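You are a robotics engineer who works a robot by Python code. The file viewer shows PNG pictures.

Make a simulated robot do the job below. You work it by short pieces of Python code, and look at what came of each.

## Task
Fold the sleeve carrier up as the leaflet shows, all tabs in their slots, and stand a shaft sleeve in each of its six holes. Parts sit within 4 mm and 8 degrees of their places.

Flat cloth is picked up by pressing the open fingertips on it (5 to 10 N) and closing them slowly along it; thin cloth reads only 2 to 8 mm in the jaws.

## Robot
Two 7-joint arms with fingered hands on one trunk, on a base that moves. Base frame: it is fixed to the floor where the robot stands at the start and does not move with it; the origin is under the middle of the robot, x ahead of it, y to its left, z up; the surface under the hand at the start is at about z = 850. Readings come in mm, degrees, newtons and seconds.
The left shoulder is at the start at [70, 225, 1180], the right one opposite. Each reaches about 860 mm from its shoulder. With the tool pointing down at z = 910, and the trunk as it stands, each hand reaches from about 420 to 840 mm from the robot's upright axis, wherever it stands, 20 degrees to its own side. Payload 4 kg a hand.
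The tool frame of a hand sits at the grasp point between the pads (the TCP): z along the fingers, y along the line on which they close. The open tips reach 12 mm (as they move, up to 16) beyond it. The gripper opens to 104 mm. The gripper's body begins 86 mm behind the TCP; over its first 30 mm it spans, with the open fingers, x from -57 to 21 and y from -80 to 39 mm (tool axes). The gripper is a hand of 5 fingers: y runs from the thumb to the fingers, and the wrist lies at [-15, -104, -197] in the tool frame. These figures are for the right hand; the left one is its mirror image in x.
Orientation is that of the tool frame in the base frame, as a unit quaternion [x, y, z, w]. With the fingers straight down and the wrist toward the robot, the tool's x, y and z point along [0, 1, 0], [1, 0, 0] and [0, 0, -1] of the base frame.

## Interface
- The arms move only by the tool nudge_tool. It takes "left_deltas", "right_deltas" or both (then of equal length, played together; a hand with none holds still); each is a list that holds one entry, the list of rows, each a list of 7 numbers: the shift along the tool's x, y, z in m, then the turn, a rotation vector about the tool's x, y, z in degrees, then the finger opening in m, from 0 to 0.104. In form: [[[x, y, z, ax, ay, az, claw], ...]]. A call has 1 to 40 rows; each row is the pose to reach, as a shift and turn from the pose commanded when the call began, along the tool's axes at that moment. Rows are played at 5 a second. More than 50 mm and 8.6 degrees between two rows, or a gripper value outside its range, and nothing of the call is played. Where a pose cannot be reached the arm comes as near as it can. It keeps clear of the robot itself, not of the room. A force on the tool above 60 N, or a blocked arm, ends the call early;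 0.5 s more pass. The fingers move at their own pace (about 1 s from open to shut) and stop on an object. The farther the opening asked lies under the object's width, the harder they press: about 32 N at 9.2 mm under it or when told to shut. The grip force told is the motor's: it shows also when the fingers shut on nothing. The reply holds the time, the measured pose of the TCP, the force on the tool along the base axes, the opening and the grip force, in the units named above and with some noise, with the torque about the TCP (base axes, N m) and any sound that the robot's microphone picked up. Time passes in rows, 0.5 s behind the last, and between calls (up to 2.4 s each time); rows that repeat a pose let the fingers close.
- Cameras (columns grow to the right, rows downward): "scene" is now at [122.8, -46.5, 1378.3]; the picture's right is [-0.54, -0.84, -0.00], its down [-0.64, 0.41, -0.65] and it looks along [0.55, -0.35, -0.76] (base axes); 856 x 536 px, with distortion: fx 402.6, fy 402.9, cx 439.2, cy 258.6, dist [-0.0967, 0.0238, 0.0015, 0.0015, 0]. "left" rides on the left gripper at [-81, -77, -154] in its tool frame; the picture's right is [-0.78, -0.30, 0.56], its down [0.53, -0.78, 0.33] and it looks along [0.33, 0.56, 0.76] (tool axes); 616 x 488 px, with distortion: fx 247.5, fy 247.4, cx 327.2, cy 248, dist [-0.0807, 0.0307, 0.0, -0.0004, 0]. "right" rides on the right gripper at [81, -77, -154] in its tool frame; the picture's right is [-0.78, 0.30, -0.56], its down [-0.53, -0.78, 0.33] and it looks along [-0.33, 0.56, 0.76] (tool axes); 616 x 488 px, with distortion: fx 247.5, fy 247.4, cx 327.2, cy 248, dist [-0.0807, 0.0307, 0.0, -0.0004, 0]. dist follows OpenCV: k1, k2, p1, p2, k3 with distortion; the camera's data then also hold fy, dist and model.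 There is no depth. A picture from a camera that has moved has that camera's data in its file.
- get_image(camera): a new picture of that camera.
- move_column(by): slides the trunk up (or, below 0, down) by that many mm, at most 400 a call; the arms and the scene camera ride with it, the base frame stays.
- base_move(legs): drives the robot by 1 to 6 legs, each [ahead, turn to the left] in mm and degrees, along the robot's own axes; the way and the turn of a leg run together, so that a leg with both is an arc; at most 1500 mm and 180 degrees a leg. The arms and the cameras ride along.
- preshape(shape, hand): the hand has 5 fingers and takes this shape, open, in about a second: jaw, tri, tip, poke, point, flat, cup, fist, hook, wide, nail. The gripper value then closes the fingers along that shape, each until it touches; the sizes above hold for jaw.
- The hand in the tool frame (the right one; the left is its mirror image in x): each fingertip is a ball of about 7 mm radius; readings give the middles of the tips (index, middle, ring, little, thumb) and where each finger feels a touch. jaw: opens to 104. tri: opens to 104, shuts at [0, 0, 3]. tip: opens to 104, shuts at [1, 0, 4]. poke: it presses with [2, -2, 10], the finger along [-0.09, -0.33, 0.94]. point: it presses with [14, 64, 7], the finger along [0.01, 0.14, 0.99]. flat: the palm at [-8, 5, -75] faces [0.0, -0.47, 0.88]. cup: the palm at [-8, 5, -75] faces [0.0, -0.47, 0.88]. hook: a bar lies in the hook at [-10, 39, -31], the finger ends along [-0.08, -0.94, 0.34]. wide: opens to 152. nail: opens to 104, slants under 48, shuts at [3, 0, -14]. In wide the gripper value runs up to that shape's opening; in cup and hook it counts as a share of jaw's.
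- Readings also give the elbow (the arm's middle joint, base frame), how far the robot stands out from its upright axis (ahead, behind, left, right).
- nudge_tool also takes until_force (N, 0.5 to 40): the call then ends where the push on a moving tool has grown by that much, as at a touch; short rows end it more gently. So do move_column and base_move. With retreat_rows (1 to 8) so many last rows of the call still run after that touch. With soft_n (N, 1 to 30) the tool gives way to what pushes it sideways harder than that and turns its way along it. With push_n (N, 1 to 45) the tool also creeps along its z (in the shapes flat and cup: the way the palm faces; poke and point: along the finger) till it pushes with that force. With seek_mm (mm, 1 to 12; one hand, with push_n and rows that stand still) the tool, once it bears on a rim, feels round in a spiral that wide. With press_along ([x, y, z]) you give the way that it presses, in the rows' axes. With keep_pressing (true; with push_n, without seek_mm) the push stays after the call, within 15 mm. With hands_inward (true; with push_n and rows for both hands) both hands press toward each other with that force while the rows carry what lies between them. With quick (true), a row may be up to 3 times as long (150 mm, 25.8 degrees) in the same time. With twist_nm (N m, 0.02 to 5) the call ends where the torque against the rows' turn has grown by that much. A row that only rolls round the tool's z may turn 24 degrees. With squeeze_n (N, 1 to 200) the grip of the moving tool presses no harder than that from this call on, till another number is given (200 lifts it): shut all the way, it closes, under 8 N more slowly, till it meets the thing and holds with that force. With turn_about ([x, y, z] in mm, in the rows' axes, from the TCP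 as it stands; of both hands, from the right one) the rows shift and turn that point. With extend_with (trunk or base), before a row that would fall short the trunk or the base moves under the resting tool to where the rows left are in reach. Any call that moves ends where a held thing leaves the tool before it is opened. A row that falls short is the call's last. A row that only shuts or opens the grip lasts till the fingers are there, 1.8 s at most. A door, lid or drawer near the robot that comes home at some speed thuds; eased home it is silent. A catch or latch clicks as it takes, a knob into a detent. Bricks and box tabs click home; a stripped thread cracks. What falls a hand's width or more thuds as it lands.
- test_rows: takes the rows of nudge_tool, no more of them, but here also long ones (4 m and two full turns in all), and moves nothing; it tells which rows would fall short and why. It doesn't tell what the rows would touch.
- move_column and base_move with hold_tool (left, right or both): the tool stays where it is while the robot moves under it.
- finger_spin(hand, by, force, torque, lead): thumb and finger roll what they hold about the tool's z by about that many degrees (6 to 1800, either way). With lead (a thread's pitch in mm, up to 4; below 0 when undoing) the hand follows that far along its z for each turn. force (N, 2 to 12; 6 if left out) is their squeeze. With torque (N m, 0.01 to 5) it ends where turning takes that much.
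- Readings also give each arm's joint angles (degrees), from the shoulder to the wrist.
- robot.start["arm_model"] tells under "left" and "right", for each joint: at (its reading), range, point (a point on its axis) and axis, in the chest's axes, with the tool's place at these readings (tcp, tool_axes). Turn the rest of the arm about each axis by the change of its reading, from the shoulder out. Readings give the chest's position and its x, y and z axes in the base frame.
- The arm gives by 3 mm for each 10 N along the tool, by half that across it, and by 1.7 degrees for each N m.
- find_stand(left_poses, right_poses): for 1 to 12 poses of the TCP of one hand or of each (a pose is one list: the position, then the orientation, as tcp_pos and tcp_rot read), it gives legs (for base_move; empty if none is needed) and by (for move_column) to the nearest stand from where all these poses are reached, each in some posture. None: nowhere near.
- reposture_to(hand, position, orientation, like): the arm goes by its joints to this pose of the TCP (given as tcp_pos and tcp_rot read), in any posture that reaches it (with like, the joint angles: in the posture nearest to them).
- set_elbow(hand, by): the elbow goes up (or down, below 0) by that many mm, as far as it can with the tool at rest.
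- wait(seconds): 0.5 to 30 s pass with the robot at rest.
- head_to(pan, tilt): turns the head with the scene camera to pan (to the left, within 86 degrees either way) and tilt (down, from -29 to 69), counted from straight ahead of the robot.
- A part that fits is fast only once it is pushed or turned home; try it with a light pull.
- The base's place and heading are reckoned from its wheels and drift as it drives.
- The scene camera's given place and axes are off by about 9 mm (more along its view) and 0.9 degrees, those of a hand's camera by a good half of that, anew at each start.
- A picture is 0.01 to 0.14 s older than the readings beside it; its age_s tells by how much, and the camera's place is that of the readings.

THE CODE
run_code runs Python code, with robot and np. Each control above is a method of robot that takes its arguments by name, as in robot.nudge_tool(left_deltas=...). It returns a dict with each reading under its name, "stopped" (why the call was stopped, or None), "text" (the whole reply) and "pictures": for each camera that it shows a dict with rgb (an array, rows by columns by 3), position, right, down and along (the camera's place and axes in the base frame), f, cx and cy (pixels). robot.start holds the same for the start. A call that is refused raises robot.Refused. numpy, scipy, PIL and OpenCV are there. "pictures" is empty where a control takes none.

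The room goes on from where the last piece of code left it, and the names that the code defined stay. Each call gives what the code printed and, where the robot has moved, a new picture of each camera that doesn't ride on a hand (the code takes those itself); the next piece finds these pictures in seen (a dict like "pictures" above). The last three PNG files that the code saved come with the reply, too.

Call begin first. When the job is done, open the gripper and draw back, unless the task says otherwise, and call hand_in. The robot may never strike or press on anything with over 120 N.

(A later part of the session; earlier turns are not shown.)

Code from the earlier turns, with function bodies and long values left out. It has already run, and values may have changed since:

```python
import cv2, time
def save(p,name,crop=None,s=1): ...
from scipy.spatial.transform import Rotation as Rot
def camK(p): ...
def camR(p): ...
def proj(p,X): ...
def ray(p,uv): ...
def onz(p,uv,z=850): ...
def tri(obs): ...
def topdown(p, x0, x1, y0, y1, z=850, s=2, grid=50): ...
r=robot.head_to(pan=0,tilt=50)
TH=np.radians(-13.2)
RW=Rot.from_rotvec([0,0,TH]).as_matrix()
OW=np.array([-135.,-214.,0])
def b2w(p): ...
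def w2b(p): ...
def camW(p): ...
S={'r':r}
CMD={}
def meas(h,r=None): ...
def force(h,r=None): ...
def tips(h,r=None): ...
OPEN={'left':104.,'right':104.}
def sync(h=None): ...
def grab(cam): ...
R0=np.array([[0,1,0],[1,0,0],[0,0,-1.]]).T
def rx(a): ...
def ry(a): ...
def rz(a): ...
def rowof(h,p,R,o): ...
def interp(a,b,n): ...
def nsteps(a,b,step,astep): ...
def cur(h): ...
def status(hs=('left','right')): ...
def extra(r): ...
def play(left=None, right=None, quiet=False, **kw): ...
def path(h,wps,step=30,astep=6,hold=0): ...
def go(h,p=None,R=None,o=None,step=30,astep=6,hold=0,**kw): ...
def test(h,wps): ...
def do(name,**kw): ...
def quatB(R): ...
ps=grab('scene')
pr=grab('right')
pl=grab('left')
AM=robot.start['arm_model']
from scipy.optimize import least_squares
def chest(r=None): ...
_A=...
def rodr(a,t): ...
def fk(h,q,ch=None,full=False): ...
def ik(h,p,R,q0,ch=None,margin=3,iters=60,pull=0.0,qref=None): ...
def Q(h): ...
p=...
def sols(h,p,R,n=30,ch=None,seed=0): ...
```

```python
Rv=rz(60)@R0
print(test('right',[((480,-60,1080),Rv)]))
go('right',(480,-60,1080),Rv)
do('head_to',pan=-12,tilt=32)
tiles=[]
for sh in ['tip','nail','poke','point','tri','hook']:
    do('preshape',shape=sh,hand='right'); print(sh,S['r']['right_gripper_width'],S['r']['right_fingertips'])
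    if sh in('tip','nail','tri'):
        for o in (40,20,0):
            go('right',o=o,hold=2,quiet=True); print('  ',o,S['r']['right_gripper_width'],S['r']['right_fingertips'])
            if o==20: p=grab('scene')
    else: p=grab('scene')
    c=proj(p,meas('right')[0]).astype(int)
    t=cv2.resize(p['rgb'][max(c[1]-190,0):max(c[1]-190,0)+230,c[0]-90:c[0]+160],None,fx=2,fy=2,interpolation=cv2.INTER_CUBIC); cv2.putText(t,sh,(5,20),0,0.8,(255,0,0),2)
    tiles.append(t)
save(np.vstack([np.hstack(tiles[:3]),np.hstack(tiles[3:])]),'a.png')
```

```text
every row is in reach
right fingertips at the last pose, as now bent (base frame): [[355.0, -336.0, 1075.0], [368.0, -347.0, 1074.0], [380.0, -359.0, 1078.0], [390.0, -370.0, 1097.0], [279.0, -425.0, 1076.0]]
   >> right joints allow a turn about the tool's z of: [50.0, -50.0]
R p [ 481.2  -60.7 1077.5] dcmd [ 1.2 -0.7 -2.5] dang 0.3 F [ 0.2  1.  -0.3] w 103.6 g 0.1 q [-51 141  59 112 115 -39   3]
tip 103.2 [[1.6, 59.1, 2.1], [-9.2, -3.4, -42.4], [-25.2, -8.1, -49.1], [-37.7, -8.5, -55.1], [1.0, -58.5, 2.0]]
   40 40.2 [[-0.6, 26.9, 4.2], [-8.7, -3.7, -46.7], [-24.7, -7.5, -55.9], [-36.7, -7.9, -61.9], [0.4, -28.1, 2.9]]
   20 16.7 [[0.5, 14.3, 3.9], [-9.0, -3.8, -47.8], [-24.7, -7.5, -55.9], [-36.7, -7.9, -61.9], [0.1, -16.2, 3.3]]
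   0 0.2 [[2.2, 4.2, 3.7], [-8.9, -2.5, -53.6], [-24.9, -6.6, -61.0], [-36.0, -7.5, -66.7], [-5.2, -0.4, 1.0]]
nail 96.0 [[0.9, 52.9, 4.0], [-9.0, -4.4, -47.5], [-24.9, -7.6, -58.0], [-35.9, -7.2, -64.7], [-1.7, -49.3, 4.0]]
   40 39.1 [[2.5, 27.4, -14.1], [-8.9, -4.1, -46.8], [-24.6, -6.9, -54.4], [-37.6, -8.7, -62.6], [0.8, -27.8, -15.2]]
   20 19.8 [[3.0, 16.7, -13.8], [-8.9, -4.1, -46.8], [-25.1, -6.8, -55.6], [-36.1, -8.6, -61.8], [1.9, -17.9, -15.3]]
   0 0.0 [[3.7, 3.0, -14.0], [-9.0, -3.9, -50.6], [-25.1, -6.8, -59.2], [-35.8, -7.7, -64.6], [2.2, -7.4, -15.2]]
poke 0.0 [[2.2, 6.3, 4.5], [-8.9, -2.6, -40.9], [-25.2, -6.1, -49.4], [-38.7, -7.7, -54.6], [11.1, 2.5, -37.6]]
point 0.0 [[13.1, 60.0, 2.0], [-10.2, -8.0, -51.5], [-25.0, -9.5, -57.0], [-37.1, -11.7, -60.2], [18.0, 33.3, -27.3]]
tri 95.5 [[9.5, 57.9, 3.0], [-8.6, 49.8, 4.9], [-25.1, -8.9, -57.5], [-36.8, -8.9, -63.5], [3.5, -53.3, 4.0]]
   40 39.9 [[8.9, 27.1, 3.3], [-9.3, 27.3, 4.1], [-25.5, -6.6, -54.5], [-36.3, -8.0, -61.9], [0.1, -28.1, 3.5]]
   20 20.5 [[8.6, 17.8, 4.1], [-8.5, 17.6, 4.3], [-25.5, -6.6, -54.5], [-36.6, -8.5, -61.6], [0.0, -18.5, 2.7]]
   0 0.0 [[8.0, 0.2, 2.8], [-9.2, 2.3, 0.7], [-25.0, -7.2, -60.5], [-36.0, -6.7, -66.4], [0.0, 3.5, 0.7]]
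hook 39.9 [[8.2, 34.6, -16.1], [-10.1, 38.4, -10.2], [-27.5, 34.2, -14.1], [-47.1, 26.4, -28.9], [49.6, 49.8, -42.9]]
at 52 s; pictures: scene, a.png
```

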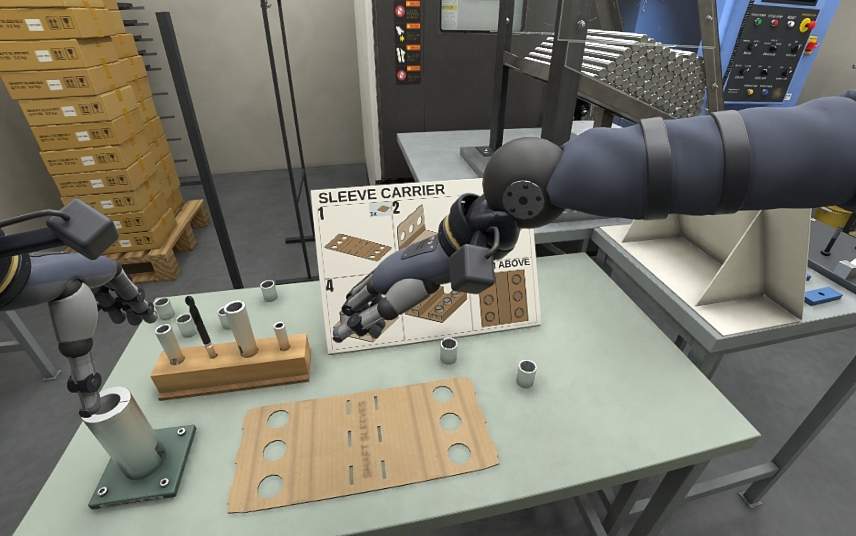

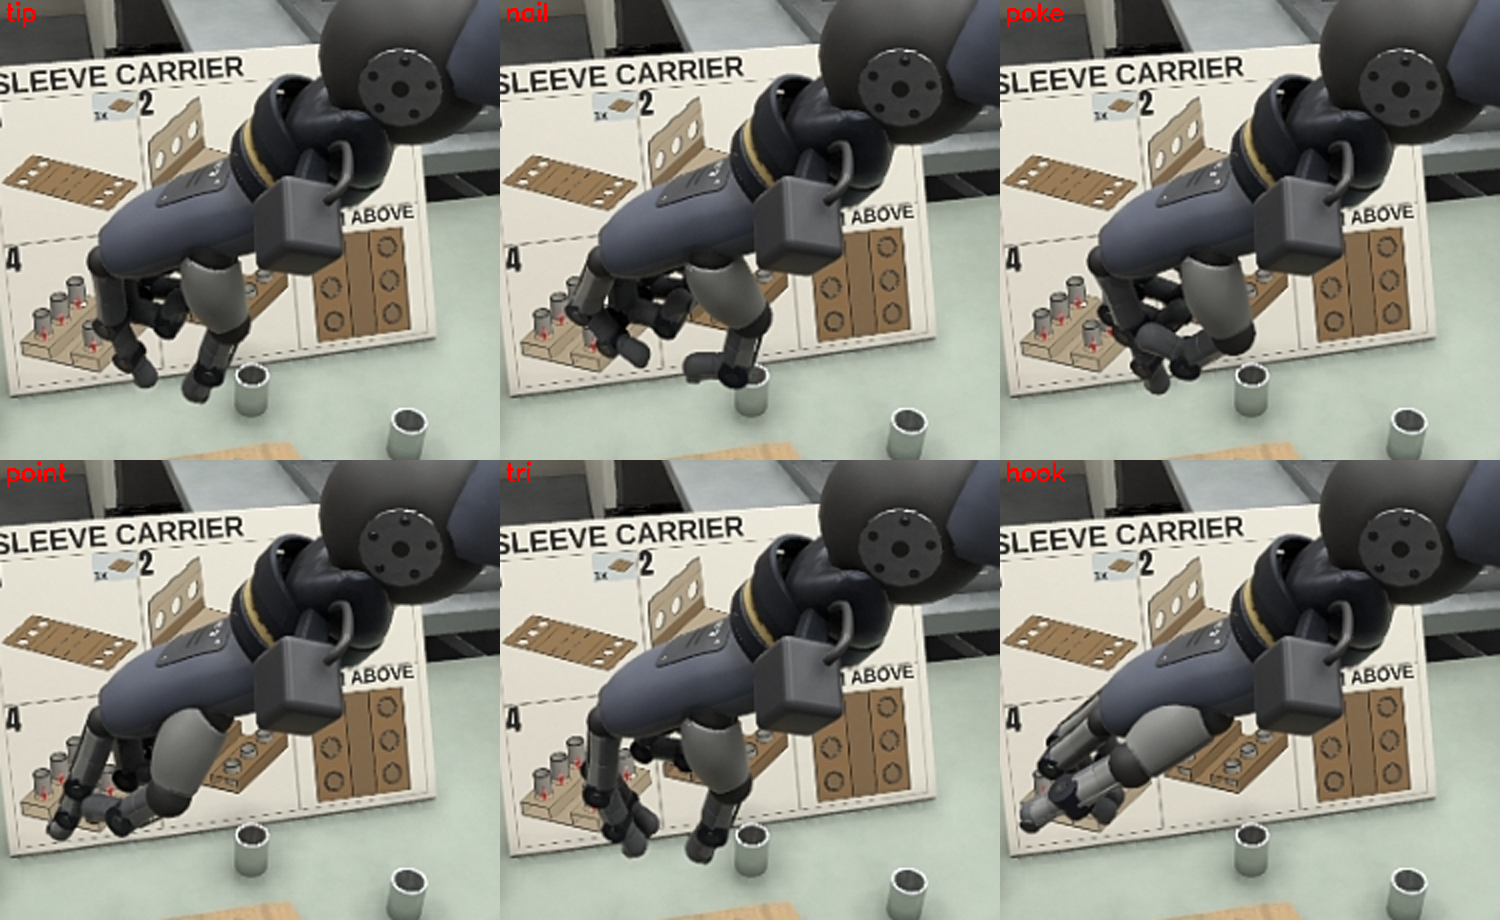

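```python
do('preshape',shape='tip',hand='right'); OPEN['right']=104
def repost(h,p,R,like=None):
    kw={} if like is None else {'like':[float(x) for x in like]}
    r=do('reposture_to',hand=h,position=[float(x) for x in w2b(p)],orientation=[float(x) for x in quatB(R)],**kw)
    CMD[h]=(np.array(p,float),R); status(h)
Rt=rz(20)@ry(-20)@R0
for q in sols('right',(520,-170,1040),Rt): print(q.round(0),fk('right',q,full=True)[2][3].round(0))
go('right',(500,-170,1100),Rt,o=30)
print(b2w(S['r']['right_elbow']))
r=do('set_elbow',hand='right',by=-250); status('right'); print(b2w(S['r']['right_elbow']))
do('head_to',pan=0,tilt=50)
```

```text
[  32.   29.  -13.  131. -145.   91. -161.] [ 239. -383.  946.]
[  30.   -4.    6.  131.   16. -107.  -13.] [ 250. -206.  905.]
[-31. 144.  18. 131.  13. -29. 125.] [ 223. -413. 1403.]
[ 49.  55. -40. 131.  44. -72.  42.] [ 229. -487. 1061.]
[  71.   63.  -66.  131. -135.   62. -127.] [ 226. -511. 1134.]
[ -43.  127.   36.  131. -146.   37.  -89.] [ 222. -479. 1324.]
[-43. 127.  37. 131.  34. -37.  91.] [ 222. -480. 1322.]
[ 129.   58. -133.  131. -142.   41.  -99.] [ 222. -496. 1287.]
[ 86.  65. -84. 131.  44. -56.  59.] [ 225. -515. 1173.]
[ 34.  35. -18. 131.  38. -87.  24.] [ 236. -411.  966.]
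   >> right joints allow a turn about the tool's z of: [110.0, -20.0]
R p [ 501.9 -170.4 1097.6] dcmd [ 1.9 -0.4 -2.4] dang 0.3 F [ 0.1 -0.2 -0.8] w 28.4 g 0.1 q [-36 122  44 134  54 -42  75]
[ 190.36 -495.42 1321.2 ]
   >> right hand out of reach, approached as far as the arm can: row 1
R p [ 499.8 -170.7 1097.8] dcmd [-0.2 -0.7 -2.2] dang 0.3 F [0.  0.  0.1] w 29.2 g 0.0 q [-63 114  75 134  56 -55  63]
[ 209.13 -515.88 1242.8 ]
at 58 s; pictures: scene
```

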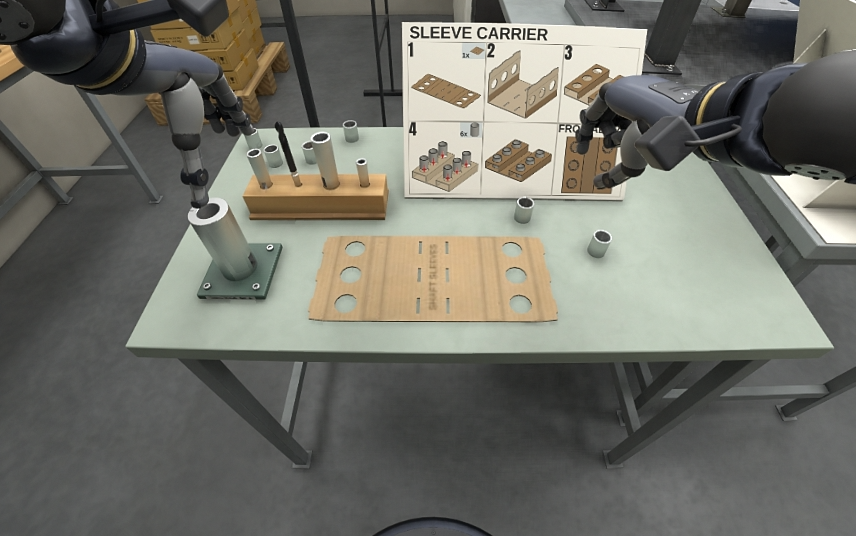

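```python
repost('right',(520,-190,1080),Rt,like=[49,55,-40,131,44,-72,42])
V=[]
def shot(h):
    do('wait',seconds=0.5); p=grab(h); p['tcp']=meas(h); p['tips']=np.array(S['r'][h+'_fingertips']); V.append(p); return p
go('right',(545,-190,930),Rt)
p=shot('right'); save(p,'a.png',s=2)
save(topdown(p,420,680,-300,50,s=3.5,z=852),'b.png')
```

```text
R p [ 521.5 -189.3 1079.3] dcmd [ 1.5  0.7 -0.7] dang 0.2 F [ 0.5  0.4 -1. ] w 29.2 g 0.0 q [-64 113  79 128  62 -54  54]
   >> right joints allow a turn about the tool's z of: [80.0, -140.0]
R p [ 545.4 -190.9  930.7] dcmd [ 0.4 -0.9  0.7] dang 0.2 F [ 0.3 -1.1 -0.6] w 29.2 g 0.1 q [-62 123  44 124  20 -36  91]
   >> left_mean force: [-0.07, -0.08, -0.28]
   >> right_mean force: [0.28, -0.24, -0.26]
at 65 s; pictures: scene, a.png, b.png
```

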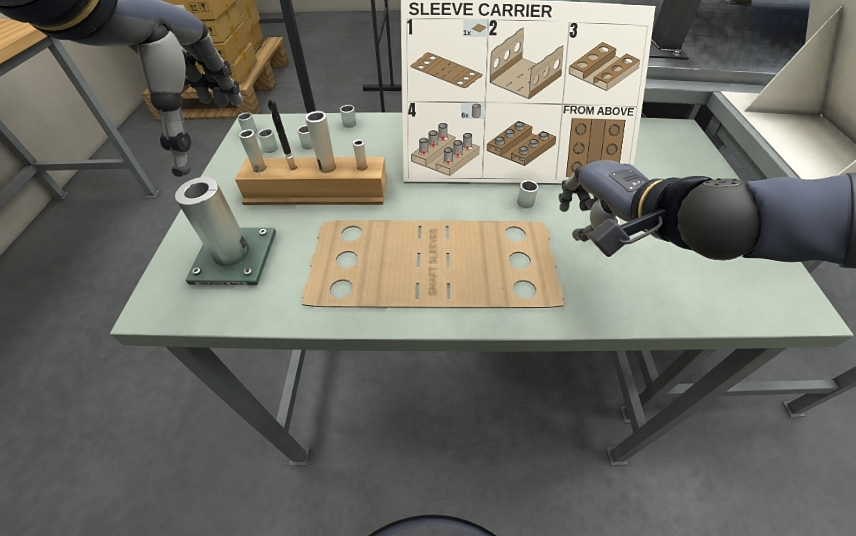

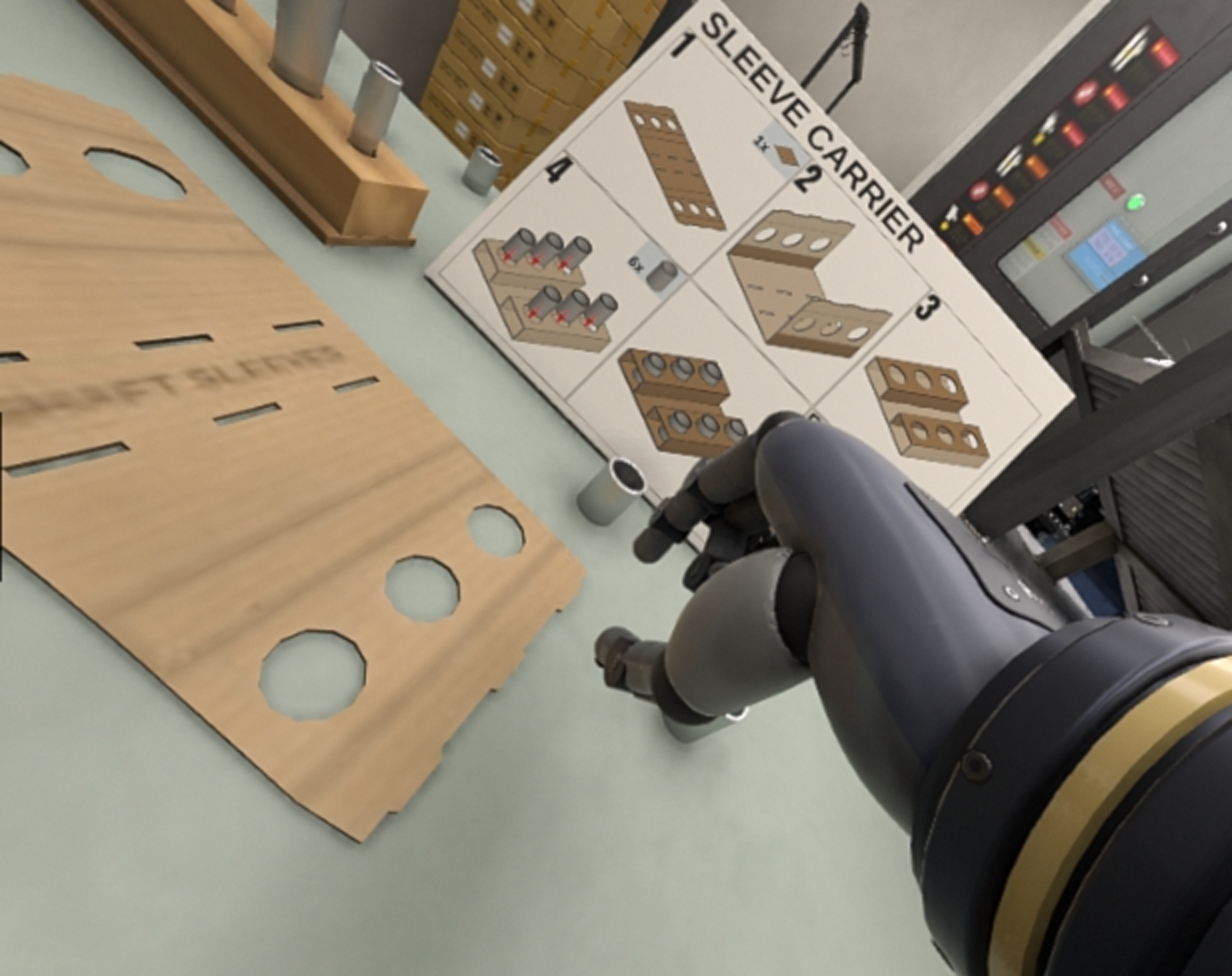

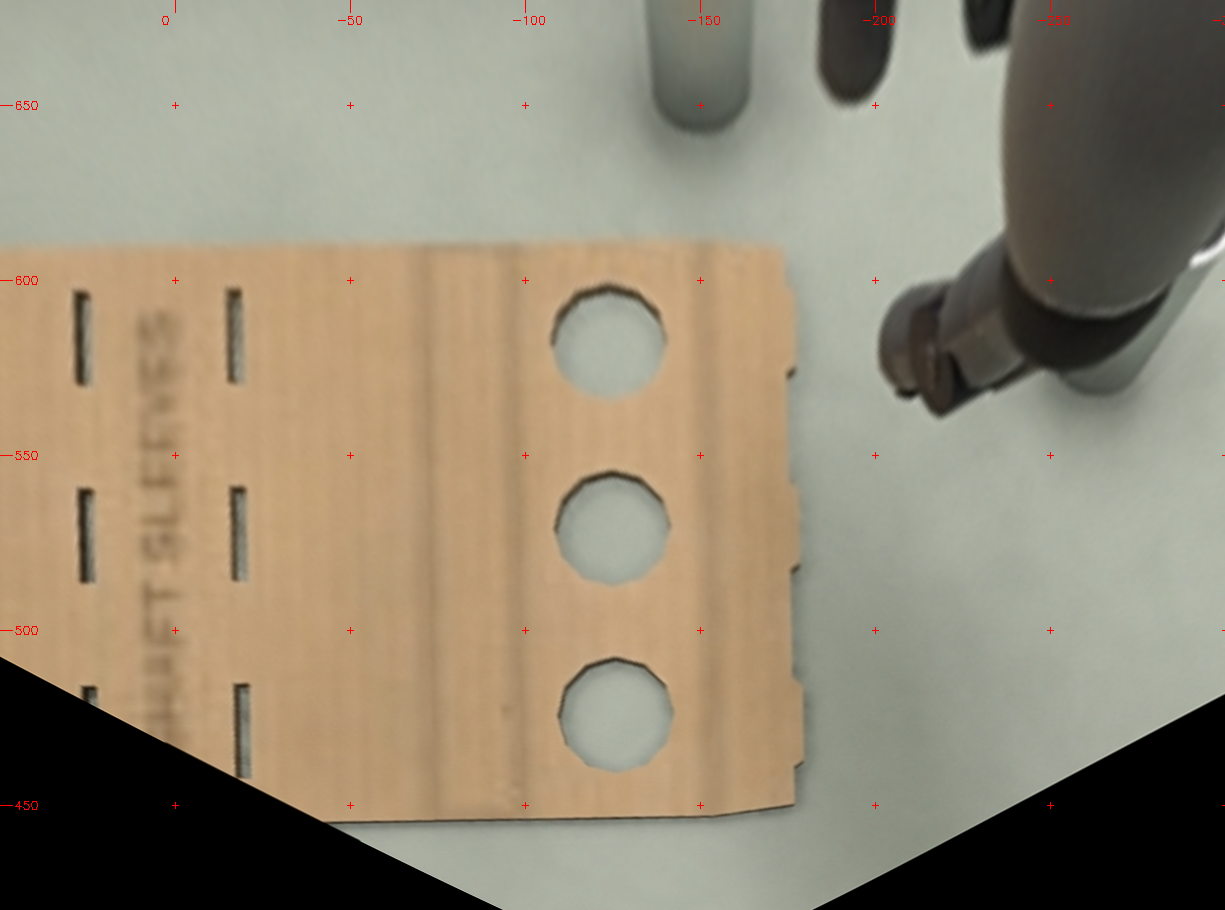

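```python
CAMT={'right':np.array([81,-77,-154.]),'left':np.array([-81,-77,-154.])}
poses=[((560,-200,1000),rz(40)@R0),((520,-60,980),rz(60)@ry(8)@R0),((540,-20,960),rz(20)@R0),((560,-100,1000),rz(30)@ry(-35)@R0),((480,-150,990),rz(85)@R0)]
for p_,R_ in poses: print(test('right',[(p_,R_)]).split('\n')[0])
tl=[]
for p_,R_ in poses:
    go('right',p_,R_,quiet=True); p=shot('right'); status('right'); tl.append(p['rgb'])
save(np.vstack([np.hstack(tl[:3]),np.hstack(tl[3:]+[V[0]['rgb']])]),'a.png')
```

```text
right hand would fall short: row 1 (row 1: joint 2 at its end (1 is at the shoulder); short by 26.0 mm and 10.0 degrees; another posture of the arm reaches the last pose; with extend_with the robot looks for a place from which the rows are in reach)
every row is in reach
right hand would fall short: row 1 (row 1: joint 1, 2 at its end (1 is at the shoulder); short by 42.0 mm and 5.0 degrees; another posture of the arm reaches the last pose; with extend_with the robot looks for a place from which the rows are in reach)
every row is in reach
every row is in reach
   >> left_mean force: [0.05, 0.0, 0.05]
   >> right_mean force: [-0.22, -0.24, 0.04]
R p [ 553.  -196.1  972.6] dcmd [ -7.    3.9 -27.4] dang 10.9 F [-0.   0.1 -0.7] w 29.2 g 0.0 q [-37 147  16 113  75  -4  54]
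   >> left_mean force: [0.02, -0.14, -0.03]
   >> right_mean force: [-0.34, -0.04, 0.2]
R p [533.8 -49.3 959.6] dcmd [ 13.8  10.7 -20.4] dang 11.1 F [-0.2  0.3  0.2] w 29.2 g 0.1 q [-65 147  61 106  89 -37  22]
   >> left_mean force: [0.04, 0.56, -0.04]
   >> right_mean force: [-0.01, 0.36, -0.07]
R p [537.1 -46.9 957.5] dcmd [ -2.9 -26.9  -2.5] dang 26.9 F [-0.3  0.7  0.2] w 29.2 g 0.1 q [-66 147  61 108  81 -38  34]
   >> left_mean force: [-0.36, -0.35, -0.1]
   >> right_mean force: [-0.22, 0.17, 0.01]
R p [577.4 -97.5 994.5] dcmd [17.4  2.5 -5.5] dang 25.2 F [ 0.9 -0.3  0.5] w 29.2 g 0.1 q [-67 130  55 107 126  -5 -30]
   >> left_mean force: [0.15, 0.02, -0.18]
   >> right_mean force: [0.21, 0.04, -0.04]
R p [ 525.9 -176.   996.4] dcmd [ 45.9 -26.    6.4] dang 25.2 F [-0.2 -0.   0.1] w 29.2 g 0.1 q [-65 143  58  80 145 -75 -80]
at 76 s; pictures: scene, a.png
```

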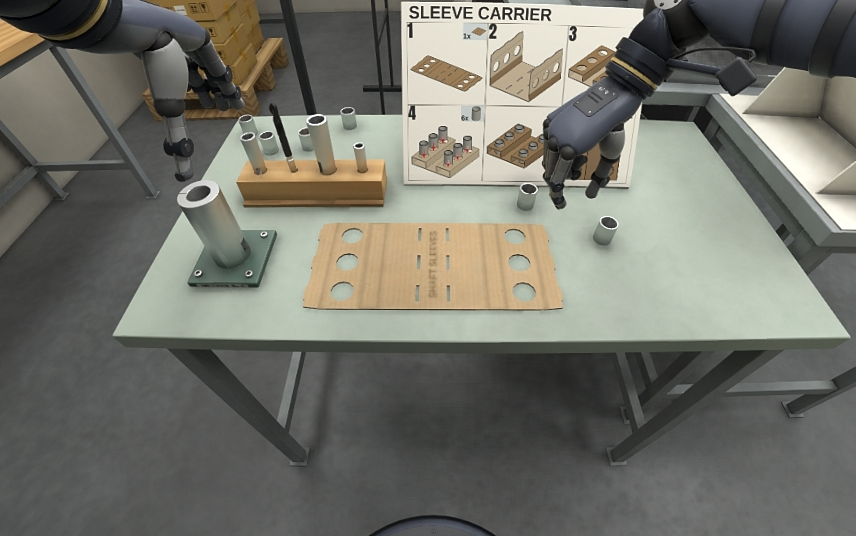

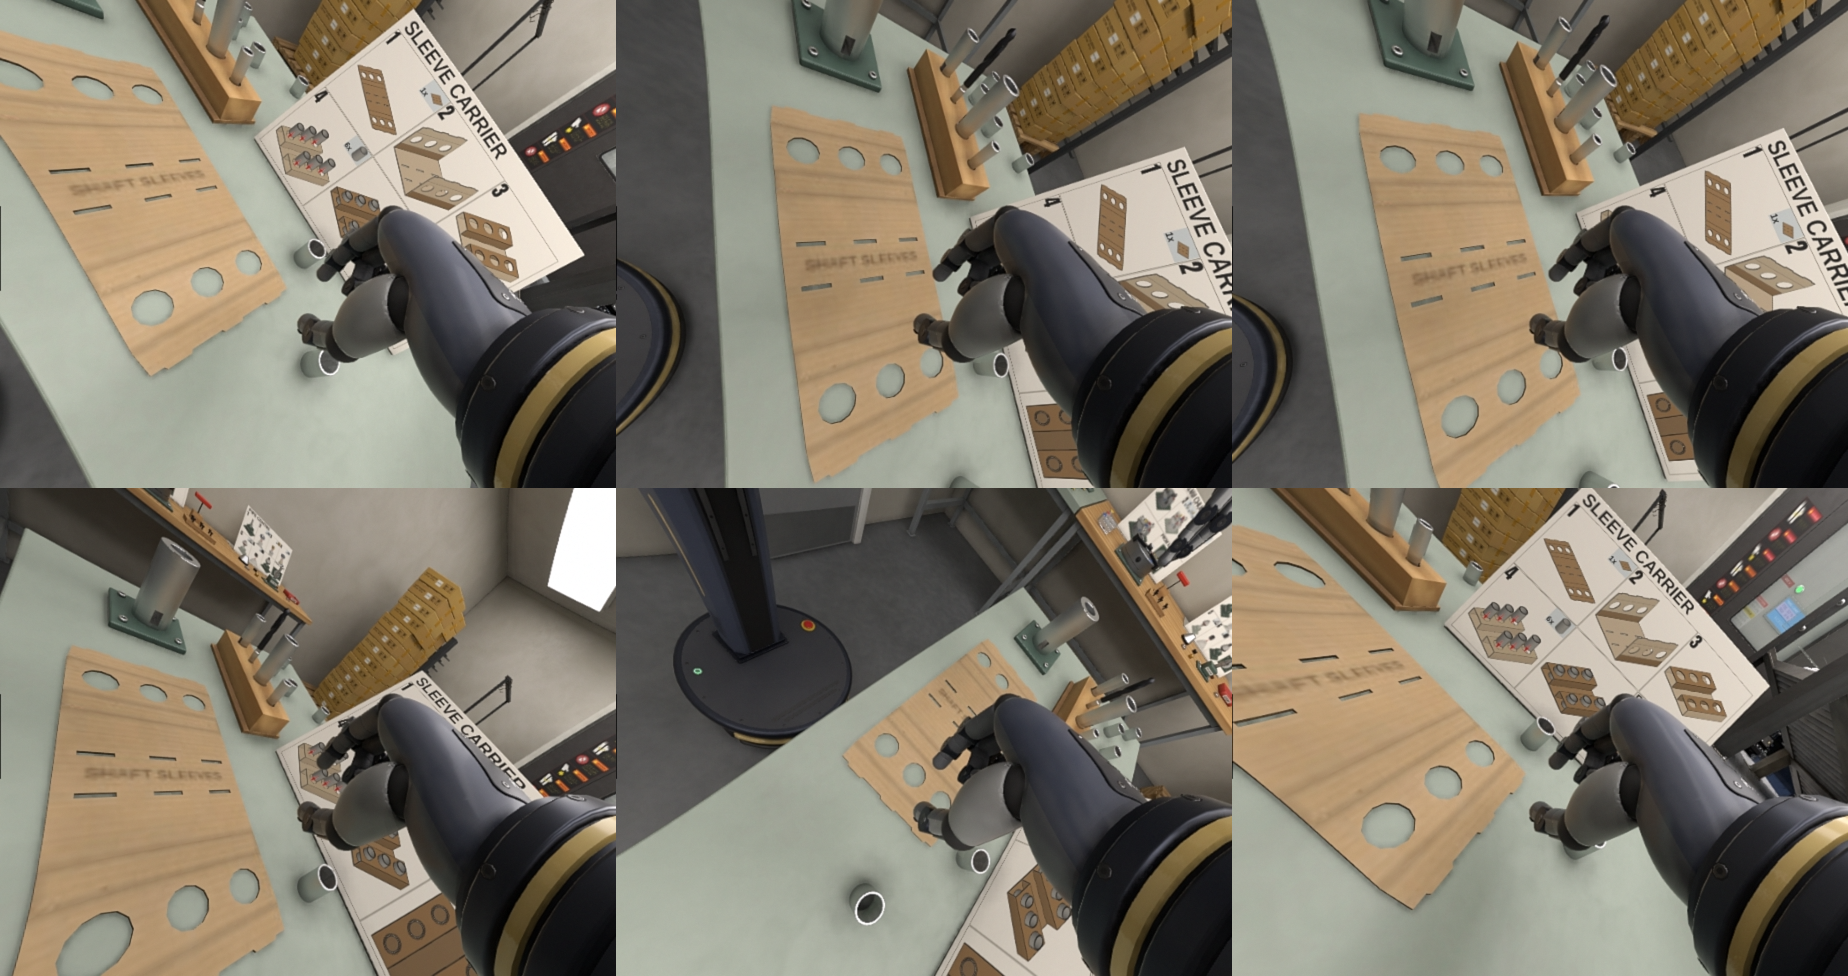

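```python
class Short(Exception): pass
def play(left=None,right=None,quiet=False,check=True,**kw):
    P={k:v for k,v in(('left',left),('right',right)) if v}
    n=max(len(v) for v in P.values())
    for k in P: P[k]=list(P[k])+[P[k][-1]]*(n-len(P[k]))
    for i in range(0,n,40):
        args={k+'_deltas':[[rowof(k,*w) for w in v[i:i+40]]] for k,v in P.items()}
        if check:
            t=robot.test_rows(**args)['text']
            if 'every row is in reach' not in t: raise Short(t.split('\n')[0])
        r=robot.nudge_tool(**args,**kw); S['r']=r
        bad=False
        for k,v in P.items():
            w=v[i:i+40][-1]; OPEN[k]=w[2]; CMD[k]=(np.asarray(w[0],float),w[1])
            if r['stopped'] or 'push_n' in kw or 'soft_n' in kw: sync(k)
            elif 'out of reach' in r['text']: sync(k); bad=True
        if not quiet or r['stopped'] or bad: extra(r)
        if bad: status(list(P)); raise Short('fell short')
        if r['stopped']: print('STOPPED',r['stopped']); break
    if not quiet: status(list(P))
    return r
def extra(r):
    known=('time','left_tcp','right_tcp','left_contact','right_contact','left_ft','right_ft','left_grip','right_grip','left_shape','right_shape','left_fingertips','right_fingertips','left_joint','right_joint','left_elbow','right_elbow','trunk travel','robot x','stands out','chest ','head pan','left joints allow','right joints allow','left_mean','right_mean')
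    for l in r['text'].split('\n'):
        if l.strip() and not l.startswith(known): print('   >>',l)
sync()
p,R=CMD['right']
go('right',(480,-300,1120),R)
go('right',(440,-450,1130),R0)
for q in sols('right',(520,-450,1100),ry(-30)@R0): print(q.round(0),fk('right',q,full=True)[2][3].round(0))
print(S['r']['chest position'])
```

```text
R p [ 479.2 -300.2 1118. ] dcmd [-0.8 -0.2 -2. ] dang 0.3 F [-1.4 -0.9 -0.5] w 29.2 g 0.0 q [-50 129  58  79 145 -97 -82]
R p [ 440.9 -451.2 1129. ] dcmd [ 0.9 -1.2 -1. ] dang 0.3 F [ 0.2 -0.6 -0.3] w 29.2 g 0.1 q [-13  91  46 110  89 -86  20]
[  -0.   70.   30.  118. -118.   61. -161.] [  86. -537. 1042.]
[ 110.  -15.   94.  118.  -42.  -97. -102.] [ 374. -159. 1255.]
[  39.   25.   35.  118. -144.  103.  165.] [ 268. -373.  929.]
[ 14.  58.  26. 118.  58. -73.  12.] [ 126. -509.  989.]
[  29.  111.  -29.  118. -117.   22. -132.] [  30. -535. 1253.]
[  8. 132. -27. 118. 161.   8. -34.] [  56. -474. 1363.]
[ 49. 103. -41. 118.  66. -32.  38.] [  32. -549. 1199.]
[166.  18. 141. 118. 113.  39.  37.] [ 160. -337. 1444.]
[ 83. -11.  70. 118. 159. 112. 102.] [ 394. -179. 1116.]
[ 97.  98. -83. 118.  66. -42.  32.] [  42. -554. 1146.]
[ 14. 126. -26. 118.  31.  -9.  91.] [  43. -498. 1330.]
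[135.  -8. 117. 118. 124.  77.  60.] [ 307. -197. 1374.]
[-13.  76.  38. 118.  64. -55.  23.] [  68. -547. 1074.]
[-136.7, -213.1, 1146.6]
at 82 s; pictures: scene
```

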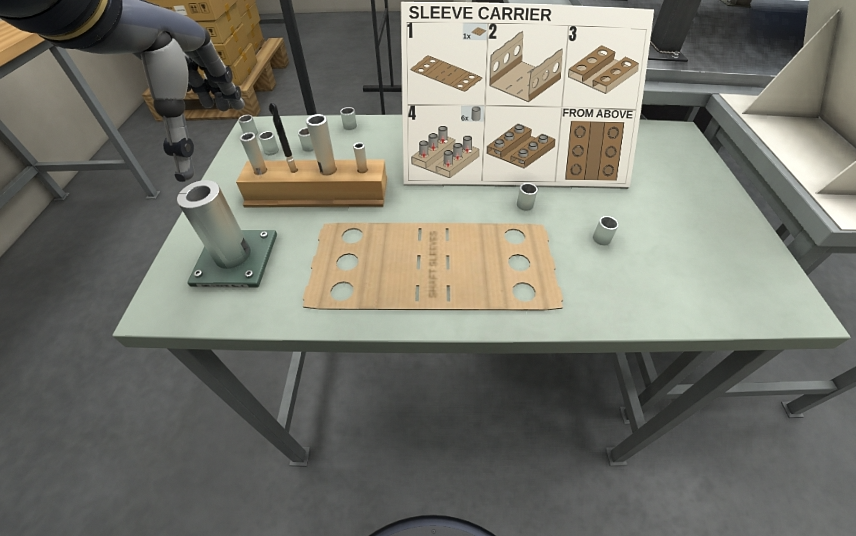

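```python
go('right',(520,-450,1100),ry(-30)@R0)
do('set_elbow',hand='right',by=-130); status(); print(b2w(S['r']['right_elbow']))
go('right',(520,-330,1080),ry(-20)@R0); print(b2w(S['r']['right_elbow']))
SV=[]
for pan,tilt in [(0,50),(20,45),(-20,60),(0,35)]:
    do('head_to',pan=pan,tilt=tilt); do('wait',seconds=0.5); SV.append(grab('scene'))
do('head_to',pan=0,tilt=48)
do('preshape',shape='tip',hand='left'); OPEN['left']=104; sync('left')
posesL=[((500,180,1100),rz(-40)@R0),((520,90,1020),rz(-45)@R0),((540,40,960),rz(-15)@R0),((560,80,1000),rz(-30)@ry(-25)@R0),((480,60,1000),rz(-65)@R0)]
tl=[]
for p_,R_ in posesL:
    try:
        go('left',p_,R_,o=30,quiet=True); p=shot('left'); status('left'); tl.append(p['rgb'])
    except Short as e: print(e)
while len(tl)<6: tl.append(tl[-1]*0)
save(np.vstack([np.hstack(tl[:3]),np.hstack(tl[3:])]),'a.png')
```

```text
R p [ 520.1 -449.2 1097.2] dcmd [ 0.1  0.8 -2.8] dang 0.4 F [0.9 0.  0.2] w 29.3 g 0.1 q [-18  77  41 118  64 -53  24]
L p [ 470.   221.  1119.6] dcmd [-0.3 -0.3  0.3] dang 0.0 F [ 0.2  0.3 -0.2] w 103.4 g 0.1 q [103  58 -70 122  79 -96  61]
R p [ 521.1 -450.2 1098.5] dcmd [ 1.1 -0.2 -1.5] dang 0.3 F [-0.4 -0.1 -0.4] w 29.3 g 0.1 q [ 21  49  27 118  53 -82   5]
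[ 162.05 -480.28  956.6 ]
R p [ 519.3 -329.9 1079.3] dcmd [-0.7  0.1 -0.7] dang 0.3 F [ 0.2 -0.1  0.3] w 29.2 g 0.1 q [ 36  48   1 127  45 -96  26]
[ 212.45 -472.68  979.4 ]
L p [ 499.6  178.5 1100.4] dcmd [-0.4 -1.5  0.4] dang 0.1 F [ 0.5 -0.1 -0.4] w 26.7 g 0.0 q [ 94  56 -66 112  91 -79  17]
L p [ 518.    88.6 1019. ] dcmd [-2.  -1.4 -1. ] dang 0.3 F [ 0.2 -0.1 -0.5] w 26.6 g 0.1 q [ 87  44 -73 110  80 -70  22]
L p [539.5  37.8 960.1] dcmd [-0.5 -2.2  0.1] dang 0.2 F [ 0.1  0.5 -0.4] w 26.6 g 0.1 q [ 86  31 -82 110  55 -80  64]
L p [559.4  77.3 999.8] dcmd [-0.6 -2.7 -0.2] dang 0.4 F [ 0.1 -0.2  0.8] w 26.6 g 0.1 q [ 79  50 -78 121  39 -52  54]
L p [ 481.1   57.5 1000.2] dcmd [ 1.1 -2.5  0.2] dang 0.3 F [0.5 0.4 0.6] w 26.6 g 0.1 q [ 92  44 -83 112  92 -60   4]
at 108 s; pictures: scene, a.png
```

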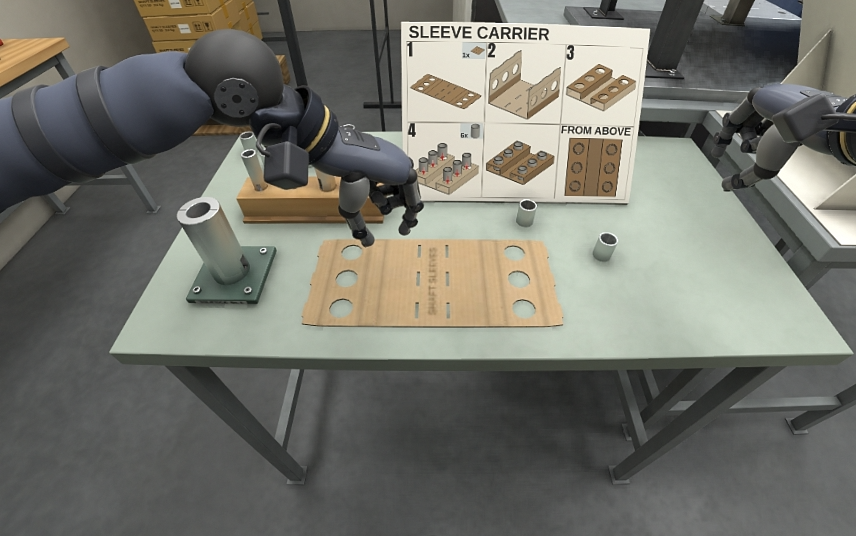

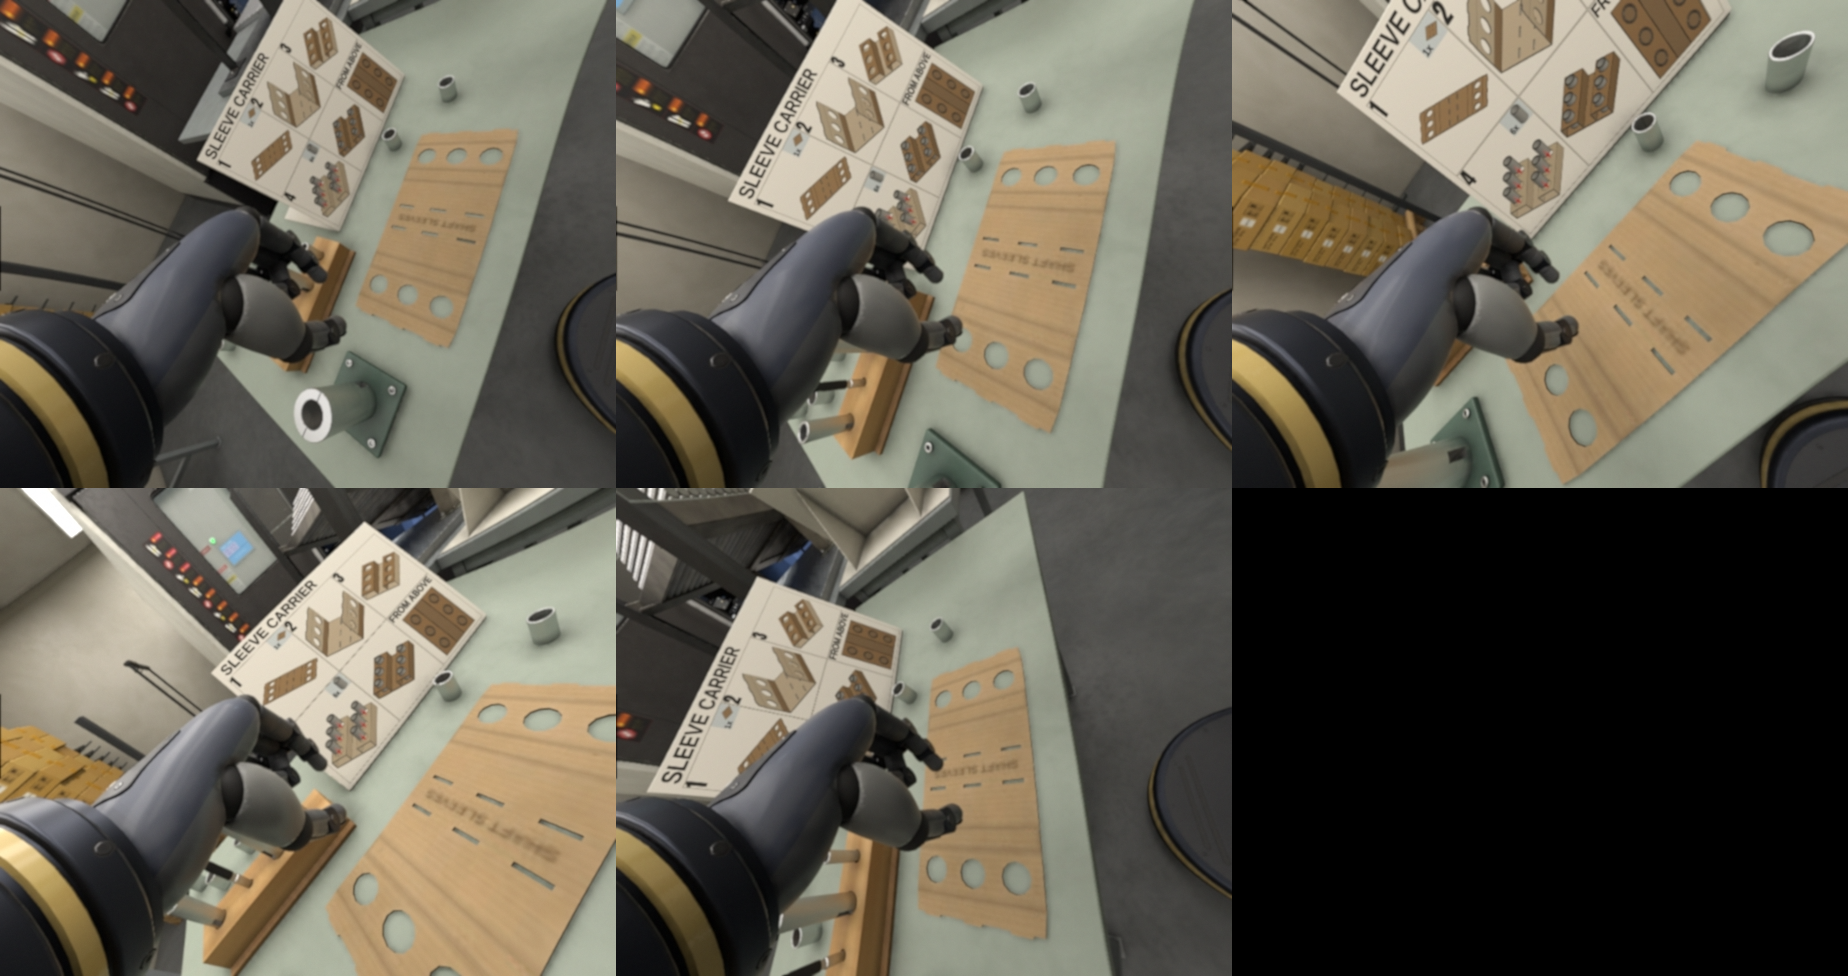

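```python
from scipy import ndimage as ndi
def feats(p,approx,z=852,s=3):
    x0,x1,y0,y1=approx[:,0].min()-45,approx[:,0].max()+45,approx[:,1].min()-45,approx[:,1].max()+45
    im=topdown(p,x0,x1,y0,y1,z=z,s=s,grid=0).astype(float)
    im=cv2.GaussianBlur(im,(0,0),1.0)
    g=im[...,0]-im[...,2]
    card=np.percentile(g,85); tab=np.percentile(g[im.sum(-1)>300],5)
    m=g<(0.55*card+0.45*tab)
    lab,n=ndi.label(m); C=[]
    for i,sl in enumerate(ndi.find_objects(lab)):
        mm=lab[sl]==i+1; a=mm.sum()/s/s; hh,ww=np.array(mm.shape)/s
        c=np.array(ndi.center_of_mass(mm))+[sl[0].start,sl[1].start]
        xy=np.array([x1-c[0]/s,y1-c[1]/s])
        if 680<a<1050 and 29<hh<38 and 29<ww<38: C.append((xy,'h',a,hh,ww))
        elif 50<a<190 and 22<hh<31 and ww<9: C.append((xy,'s',a,hh,ww))
    out={}
    for xy,k,a,hh,ww in C:
        d=np.linalg.norm(approx-xy,axis=1); j=d.argmin()
        if d[j]<20 and (k=='h')==(j<6): out[j]=(proj(p,np.r_[xy,z]),xy,a,hh,ww)
    return out
approx=np.array([[x,4+y] for y in(129,-129) for x in(475,529,583)]+[[x,4+y] for y in(22,-22) for x in(471,527,584)],float)
OBS=[]
for p in V+SV:
    f=feats(p,approx); OBS.append((p,f)); print(p['cam'],len(f),{j:tuple(v[1].round(1)) for j,v in f.items() if j in(1,4,7)},[tuple(np.round(v[2:],1)) for j,v in f.items() if j in(4,10)])
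def corr(p,c):
    q=dict(p); Rc=camR(p)  # rows = axes
    q['position']=p['position']+c[:3]@Rc
    Rn=Rot.from_rotvec(c[3:],degrees=True).as_matrix().T@Rc
    q['right'],q['down'],q['along']=Rn; return q
def model(b):
    cx,cy,z,yaw,hu,hp,su,sp=b
    L=np.array([[x*hp,y*hu,0] for y in(1,-1) for x in(-1,0,1)]+[[x*sp,y*su,0] for y in(1,-1) for x in(-1,0,1)],float)
    return L@rz(yaw).T+[cx,cy,z]
names=['right','left','scene']
def res(v):
    X=model(v[:8]); r=[]
    for p,f in OBS:
        i=names.index(p['cam']); q=corr(p,v[8+6*i:14+6*i])
        for j,o in f.items(): r+=list(proj(q,X[j])-o[0])
    for i in range(3):
        k=1 if i==2 else .6
        r+=list(v[8+6*i:14+6*i]/np.array([6,6,9,.7,.7,.7])/k*0.5)
    return np.array(r)
v0=np.r_[529,4,852,0,129,54,22,56,np.zeros(18)]
sol=least_squares(res,v0,loss='soft_l1',f_scale=0.7); v=sol.x
print(v[:8]); print(v[8:].reshape(3,6)); print(np.sqrt(np.mean(sol.fun**2)))
print(np.sqrt(np.diag(np.linalg.inv(sol.jac.T@sol.jac)))*0.5)
```

```text
right 8 {np.int64(4): (np.float64(529.0), np.float64(-124.9)), np.int64(7): (np.float64(526.8), np.float64(25.2))} [(np.float64(831.9), np.float64(32.7), np.float64(33.0)), (np.float64(105.7), np.float64(26.7), np.float64(4.7))]
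right 11 {np.int64(4): (np.float64(530.3), np.float64(-125.3)), np.int64(1): (np.float64(526.9), np.float64(135.2)), np.int64(7): (np.float64(527.9), np.float64(26.8))} [(np.float64(855.2), np.float64(33.0), np.float64(33.7)), (np.float64(107.4), np.float64(26.7), np.float64(4.7))]
right 11 {np.int64(4): (np.float64(527.7), np.float64(-125.0)), np.int64(1): (np.float64(524.1), np.float64(132.5)), np.int64(7): (np.float64(525.3), np.float64(25.4))} [(np.float64(840.6), np.float64(33.0), np.float64(33.0)), (np.float64(125.1), np.float64(27.0), np.float64(5.3))]
right 11 {np.int64(4): (np.float64(526.9), np.float64(-124.0)), np.int64(1): (np.float64(523.4), np.float64(133.2)), np.int64(7): (np.float64(524.5), np.float64(26.1))} [(np.float64(839.8), np.float64(33.0), np.float64(33.0)), (np.float64(127.2), np.float64(27.0), np.float64(5.0))]
right 11 {np.int64(4): (np.float64(530.0), np.float64(-122.5)), np.int64(1): (np.float64(525.8), np.float64(135.6)), np.int64(7): (np.float64(527.3), np.float64(28.4))} [(np.float64(843.6), np.float64(33.0), np.float64(33.3)), (np.float64(108.2), np.float64(26.3), np.float64(4.7))]
right 6 {np.int64(4): (np.float64(528.2), np.float64(-131.4)), np.int64(1): (np.float64(523.6), np.float64(126.2))} [(np.float64(843.6), np.float64(33.0), np.float64(33.0))]
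left 12 {np.int64(4): (np.float64(535.6), np.float64(-122.8)), np.int64(1): (np.float64(529.0), np.float64(140.3)), np.int64(7): (np.float64(531.2), np.float64(31.0))} [(np.float64(886.3), np.float64(33.3), np.float64(34.3)), (np.float64(97.4), np.float64(23.7), np.float64(5.0))]
left 11 {np.int64(4): (np.float64(537.2), np.float64(-120.7)), np.int64(1): (np.float64(530.4), np.float64(142.4)), np.int64(7): (np.float64(532.5), np.float64(32.9))} [(np.float64(882.8), np.float64(33.7), np.float64(34.0)), (np.float64(106.2), np.float64(25.3), np.float64(5.3))]
left 11 {np.int64(4): (np.float64(534.3), np.float64(-122.1)), np.int64(1): (np.float64(527.3), np.float64(140.4)), np.int64(7): (np.float64(529.8), np.float64(31.5))} [(np.float64(879.8), np.float64(33.7), np.float64(34.0)), (np.float64(131.8), np.float64(27.7), np.float64(5.7))]
left 10 {np.int64(4): (np.float64(535.7), np.float64(-124.1)), np.int64(1): (np.float64(529.0), np.float64(141.1)), np.int64(7): (np.float64(531.4), np.float64(31.1))} [(np.float64(893.8), np.float64(33.7), np.float64(34.3)), (np.float64(126.8), np.float64(27.7), np.float64(5.0))]
left 11 {np.int64(4): (np.float64(537.3), np.float64(-120.6)), np.int64(1): (np.float64(530.8), np.float64(140.8)), np.int64(7): (np.float64(533.1), np.float64(32.0))} [(np.float64(859.2), np.float64(33.0), np.float64(33.3)), (np.float64(92.7), np.float64(24.3), np.float64(4.7))]
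scene 11 {np.int64(1): (np.float64(539.5), np.float64(147.4)), np.int64(4): (np.float64(538.0), np.float64(-125.9)), np.int64(7): (np.float64(538.6), np.float64(33.5))} [(np.float64(946.0), np.float64(34.7), np.float64(35.0)), (np.float64(130.0), np.float64(28.0), np.float64(5.0))]
scene 12 {np.int64(1): (np.float64(532.3), np.float64(143.7)), np.int64(4): (np.float64(531.0), np.float64(-128.1)), np.int64(7): (np.float64(531.5), np.float64(30.5))} [(np.float64(941.4), np.float64(35.3), np.float64(35.0)), (np.float64(129.3), np.float64(27.7), np.float64(5.3))]
scene 4 {np.int64(4): (np.float64(546.7), np.float64(-127.5))} [(np.float64(949.8), np.float64(35.3), np.float64(35.0))]
scene 12 {np.int64(1): (np.float64(532.5), np.float64(149.8)), np.int64(4): (np.float64(531.2), np.float64(-122.2)), np.int64(7): (np.float64(531.6), np.float64(36.3))} [(np.float64(938.6), np.float64(35.3), np.float64(34.7)), (np.float64(131.0), np.float64(27.7), np.float64(5.0))]
[530.77   4.81 853.71   0.98 131.79  54.96  22.28  58.12]
[[ 6.79 -4.96 -5.09 -0.48  0.08 -0.49]
 [ 5.32 -3.24 -3.16  0.46 -0.5   0.6 ]
 [ 5.58  6.35 15.1   0.14 -0.04 -0.91]]
0.48271469494682623
[0.31 0.25 0.43 0.06 0.15 0.13 0.09 0.12 0.66 0.68 0.47 0.11 0.11 0.07 0.73 0.63 0.39 0.09 0.11 0.08 1.93 2.09 0.64 0.2  0.17 0.05]
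at 108 s; pictures: none, as the robot has not moved
```

```python
CAL={n:v[8+6*i:14+6*i].copy() for i,n in enumerate(names)}
def overlay(p,pts,crop,s,cols=None,rad=None):
    a=p['rgb'][crop[1]:crop[3],crop[0]:crop[2]]; a=cv2.resize(a,None,fx=s,fy=s,interpolation=cv2.INTER_CUBIC).copy()
    for k,(q,X) in enumerate(pts):
        X=np.atleast_2d(X)
        for x in X:
            uv=(proj(q,x)-crop[:2]+0.5)*s-0.5; d=(x-q['position'])@q['along']
            cv2.circle(a,tuple(np.round(uv).astype(int)),int(rad*q['f']/d*s) if rad else 2,[(255,0,0),(0,255,0),(0,0,255)][k],1)
    return a
ims=[]
for p in (V[0],V[8]):
    P,R=p['tcp']; T=P+p['tips']@R.T; print((p['position']-P)@R,camR(p)@R)
    ims.append(overlay(p,[(p,T[[0,4]]),(corr(p,CAL[p['cam']]),T[[0,4]])],(270,230,390,370),6,rad=7))
save(np.hstack(ims),'a.png')
for p,f in OBS:
    q=corr(p,CAL[p['cam']]); X=model(v[:8]); e=np.array([onz(q,o[0],v[2])[:2]-X[j][:2] for j,o in f.items()]); print(p['cam'],e.mean(0),e.std(0))
```

```text
[  81.17  -77.13 -153.96] [[-0.78  0.3  -0.56]
 [-0.54 -0.78  0.33]
 [-0.33  0.56  0.76]]
[ -81.77  -77.58 -153.87] [[-0.78 -0.3   0.56]
 [ 0.53 -0.78  0.33]
 [ 0.33  0.55  0.76]]
right [-0.94 -0.42] [0.41 0.5 ]
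right [0.94 0.55] [0.23 0.26]
right [ 0.39 -0.6 ] [0.26 0.32]
right [-0.45 -0.54] [0.28 0.3 ]
right [-0.13  0.72] [0.25 0.42]
right [-1.19  0.19] [0.45 0.76]
left [-0.16 -0.96] [0.37 0.29]
left [0.7  1.11] [0.33 0.23]
left [ 0.11 -0.54] [0.3  0.35]
left [0.12 0.06] [0.37 0.35]
left [0.03 0.41] [0.24 0.34]
scene [ 0.1  -0.01] [0.22 0.23]
scene [0.38 0.36] [0.3  0.28]
scene [-0.6  -0.39] [0.02 0.12]
scene [-0.3 -0.1] [0.33 0.24]
at 108 s; pictures: a.png
```

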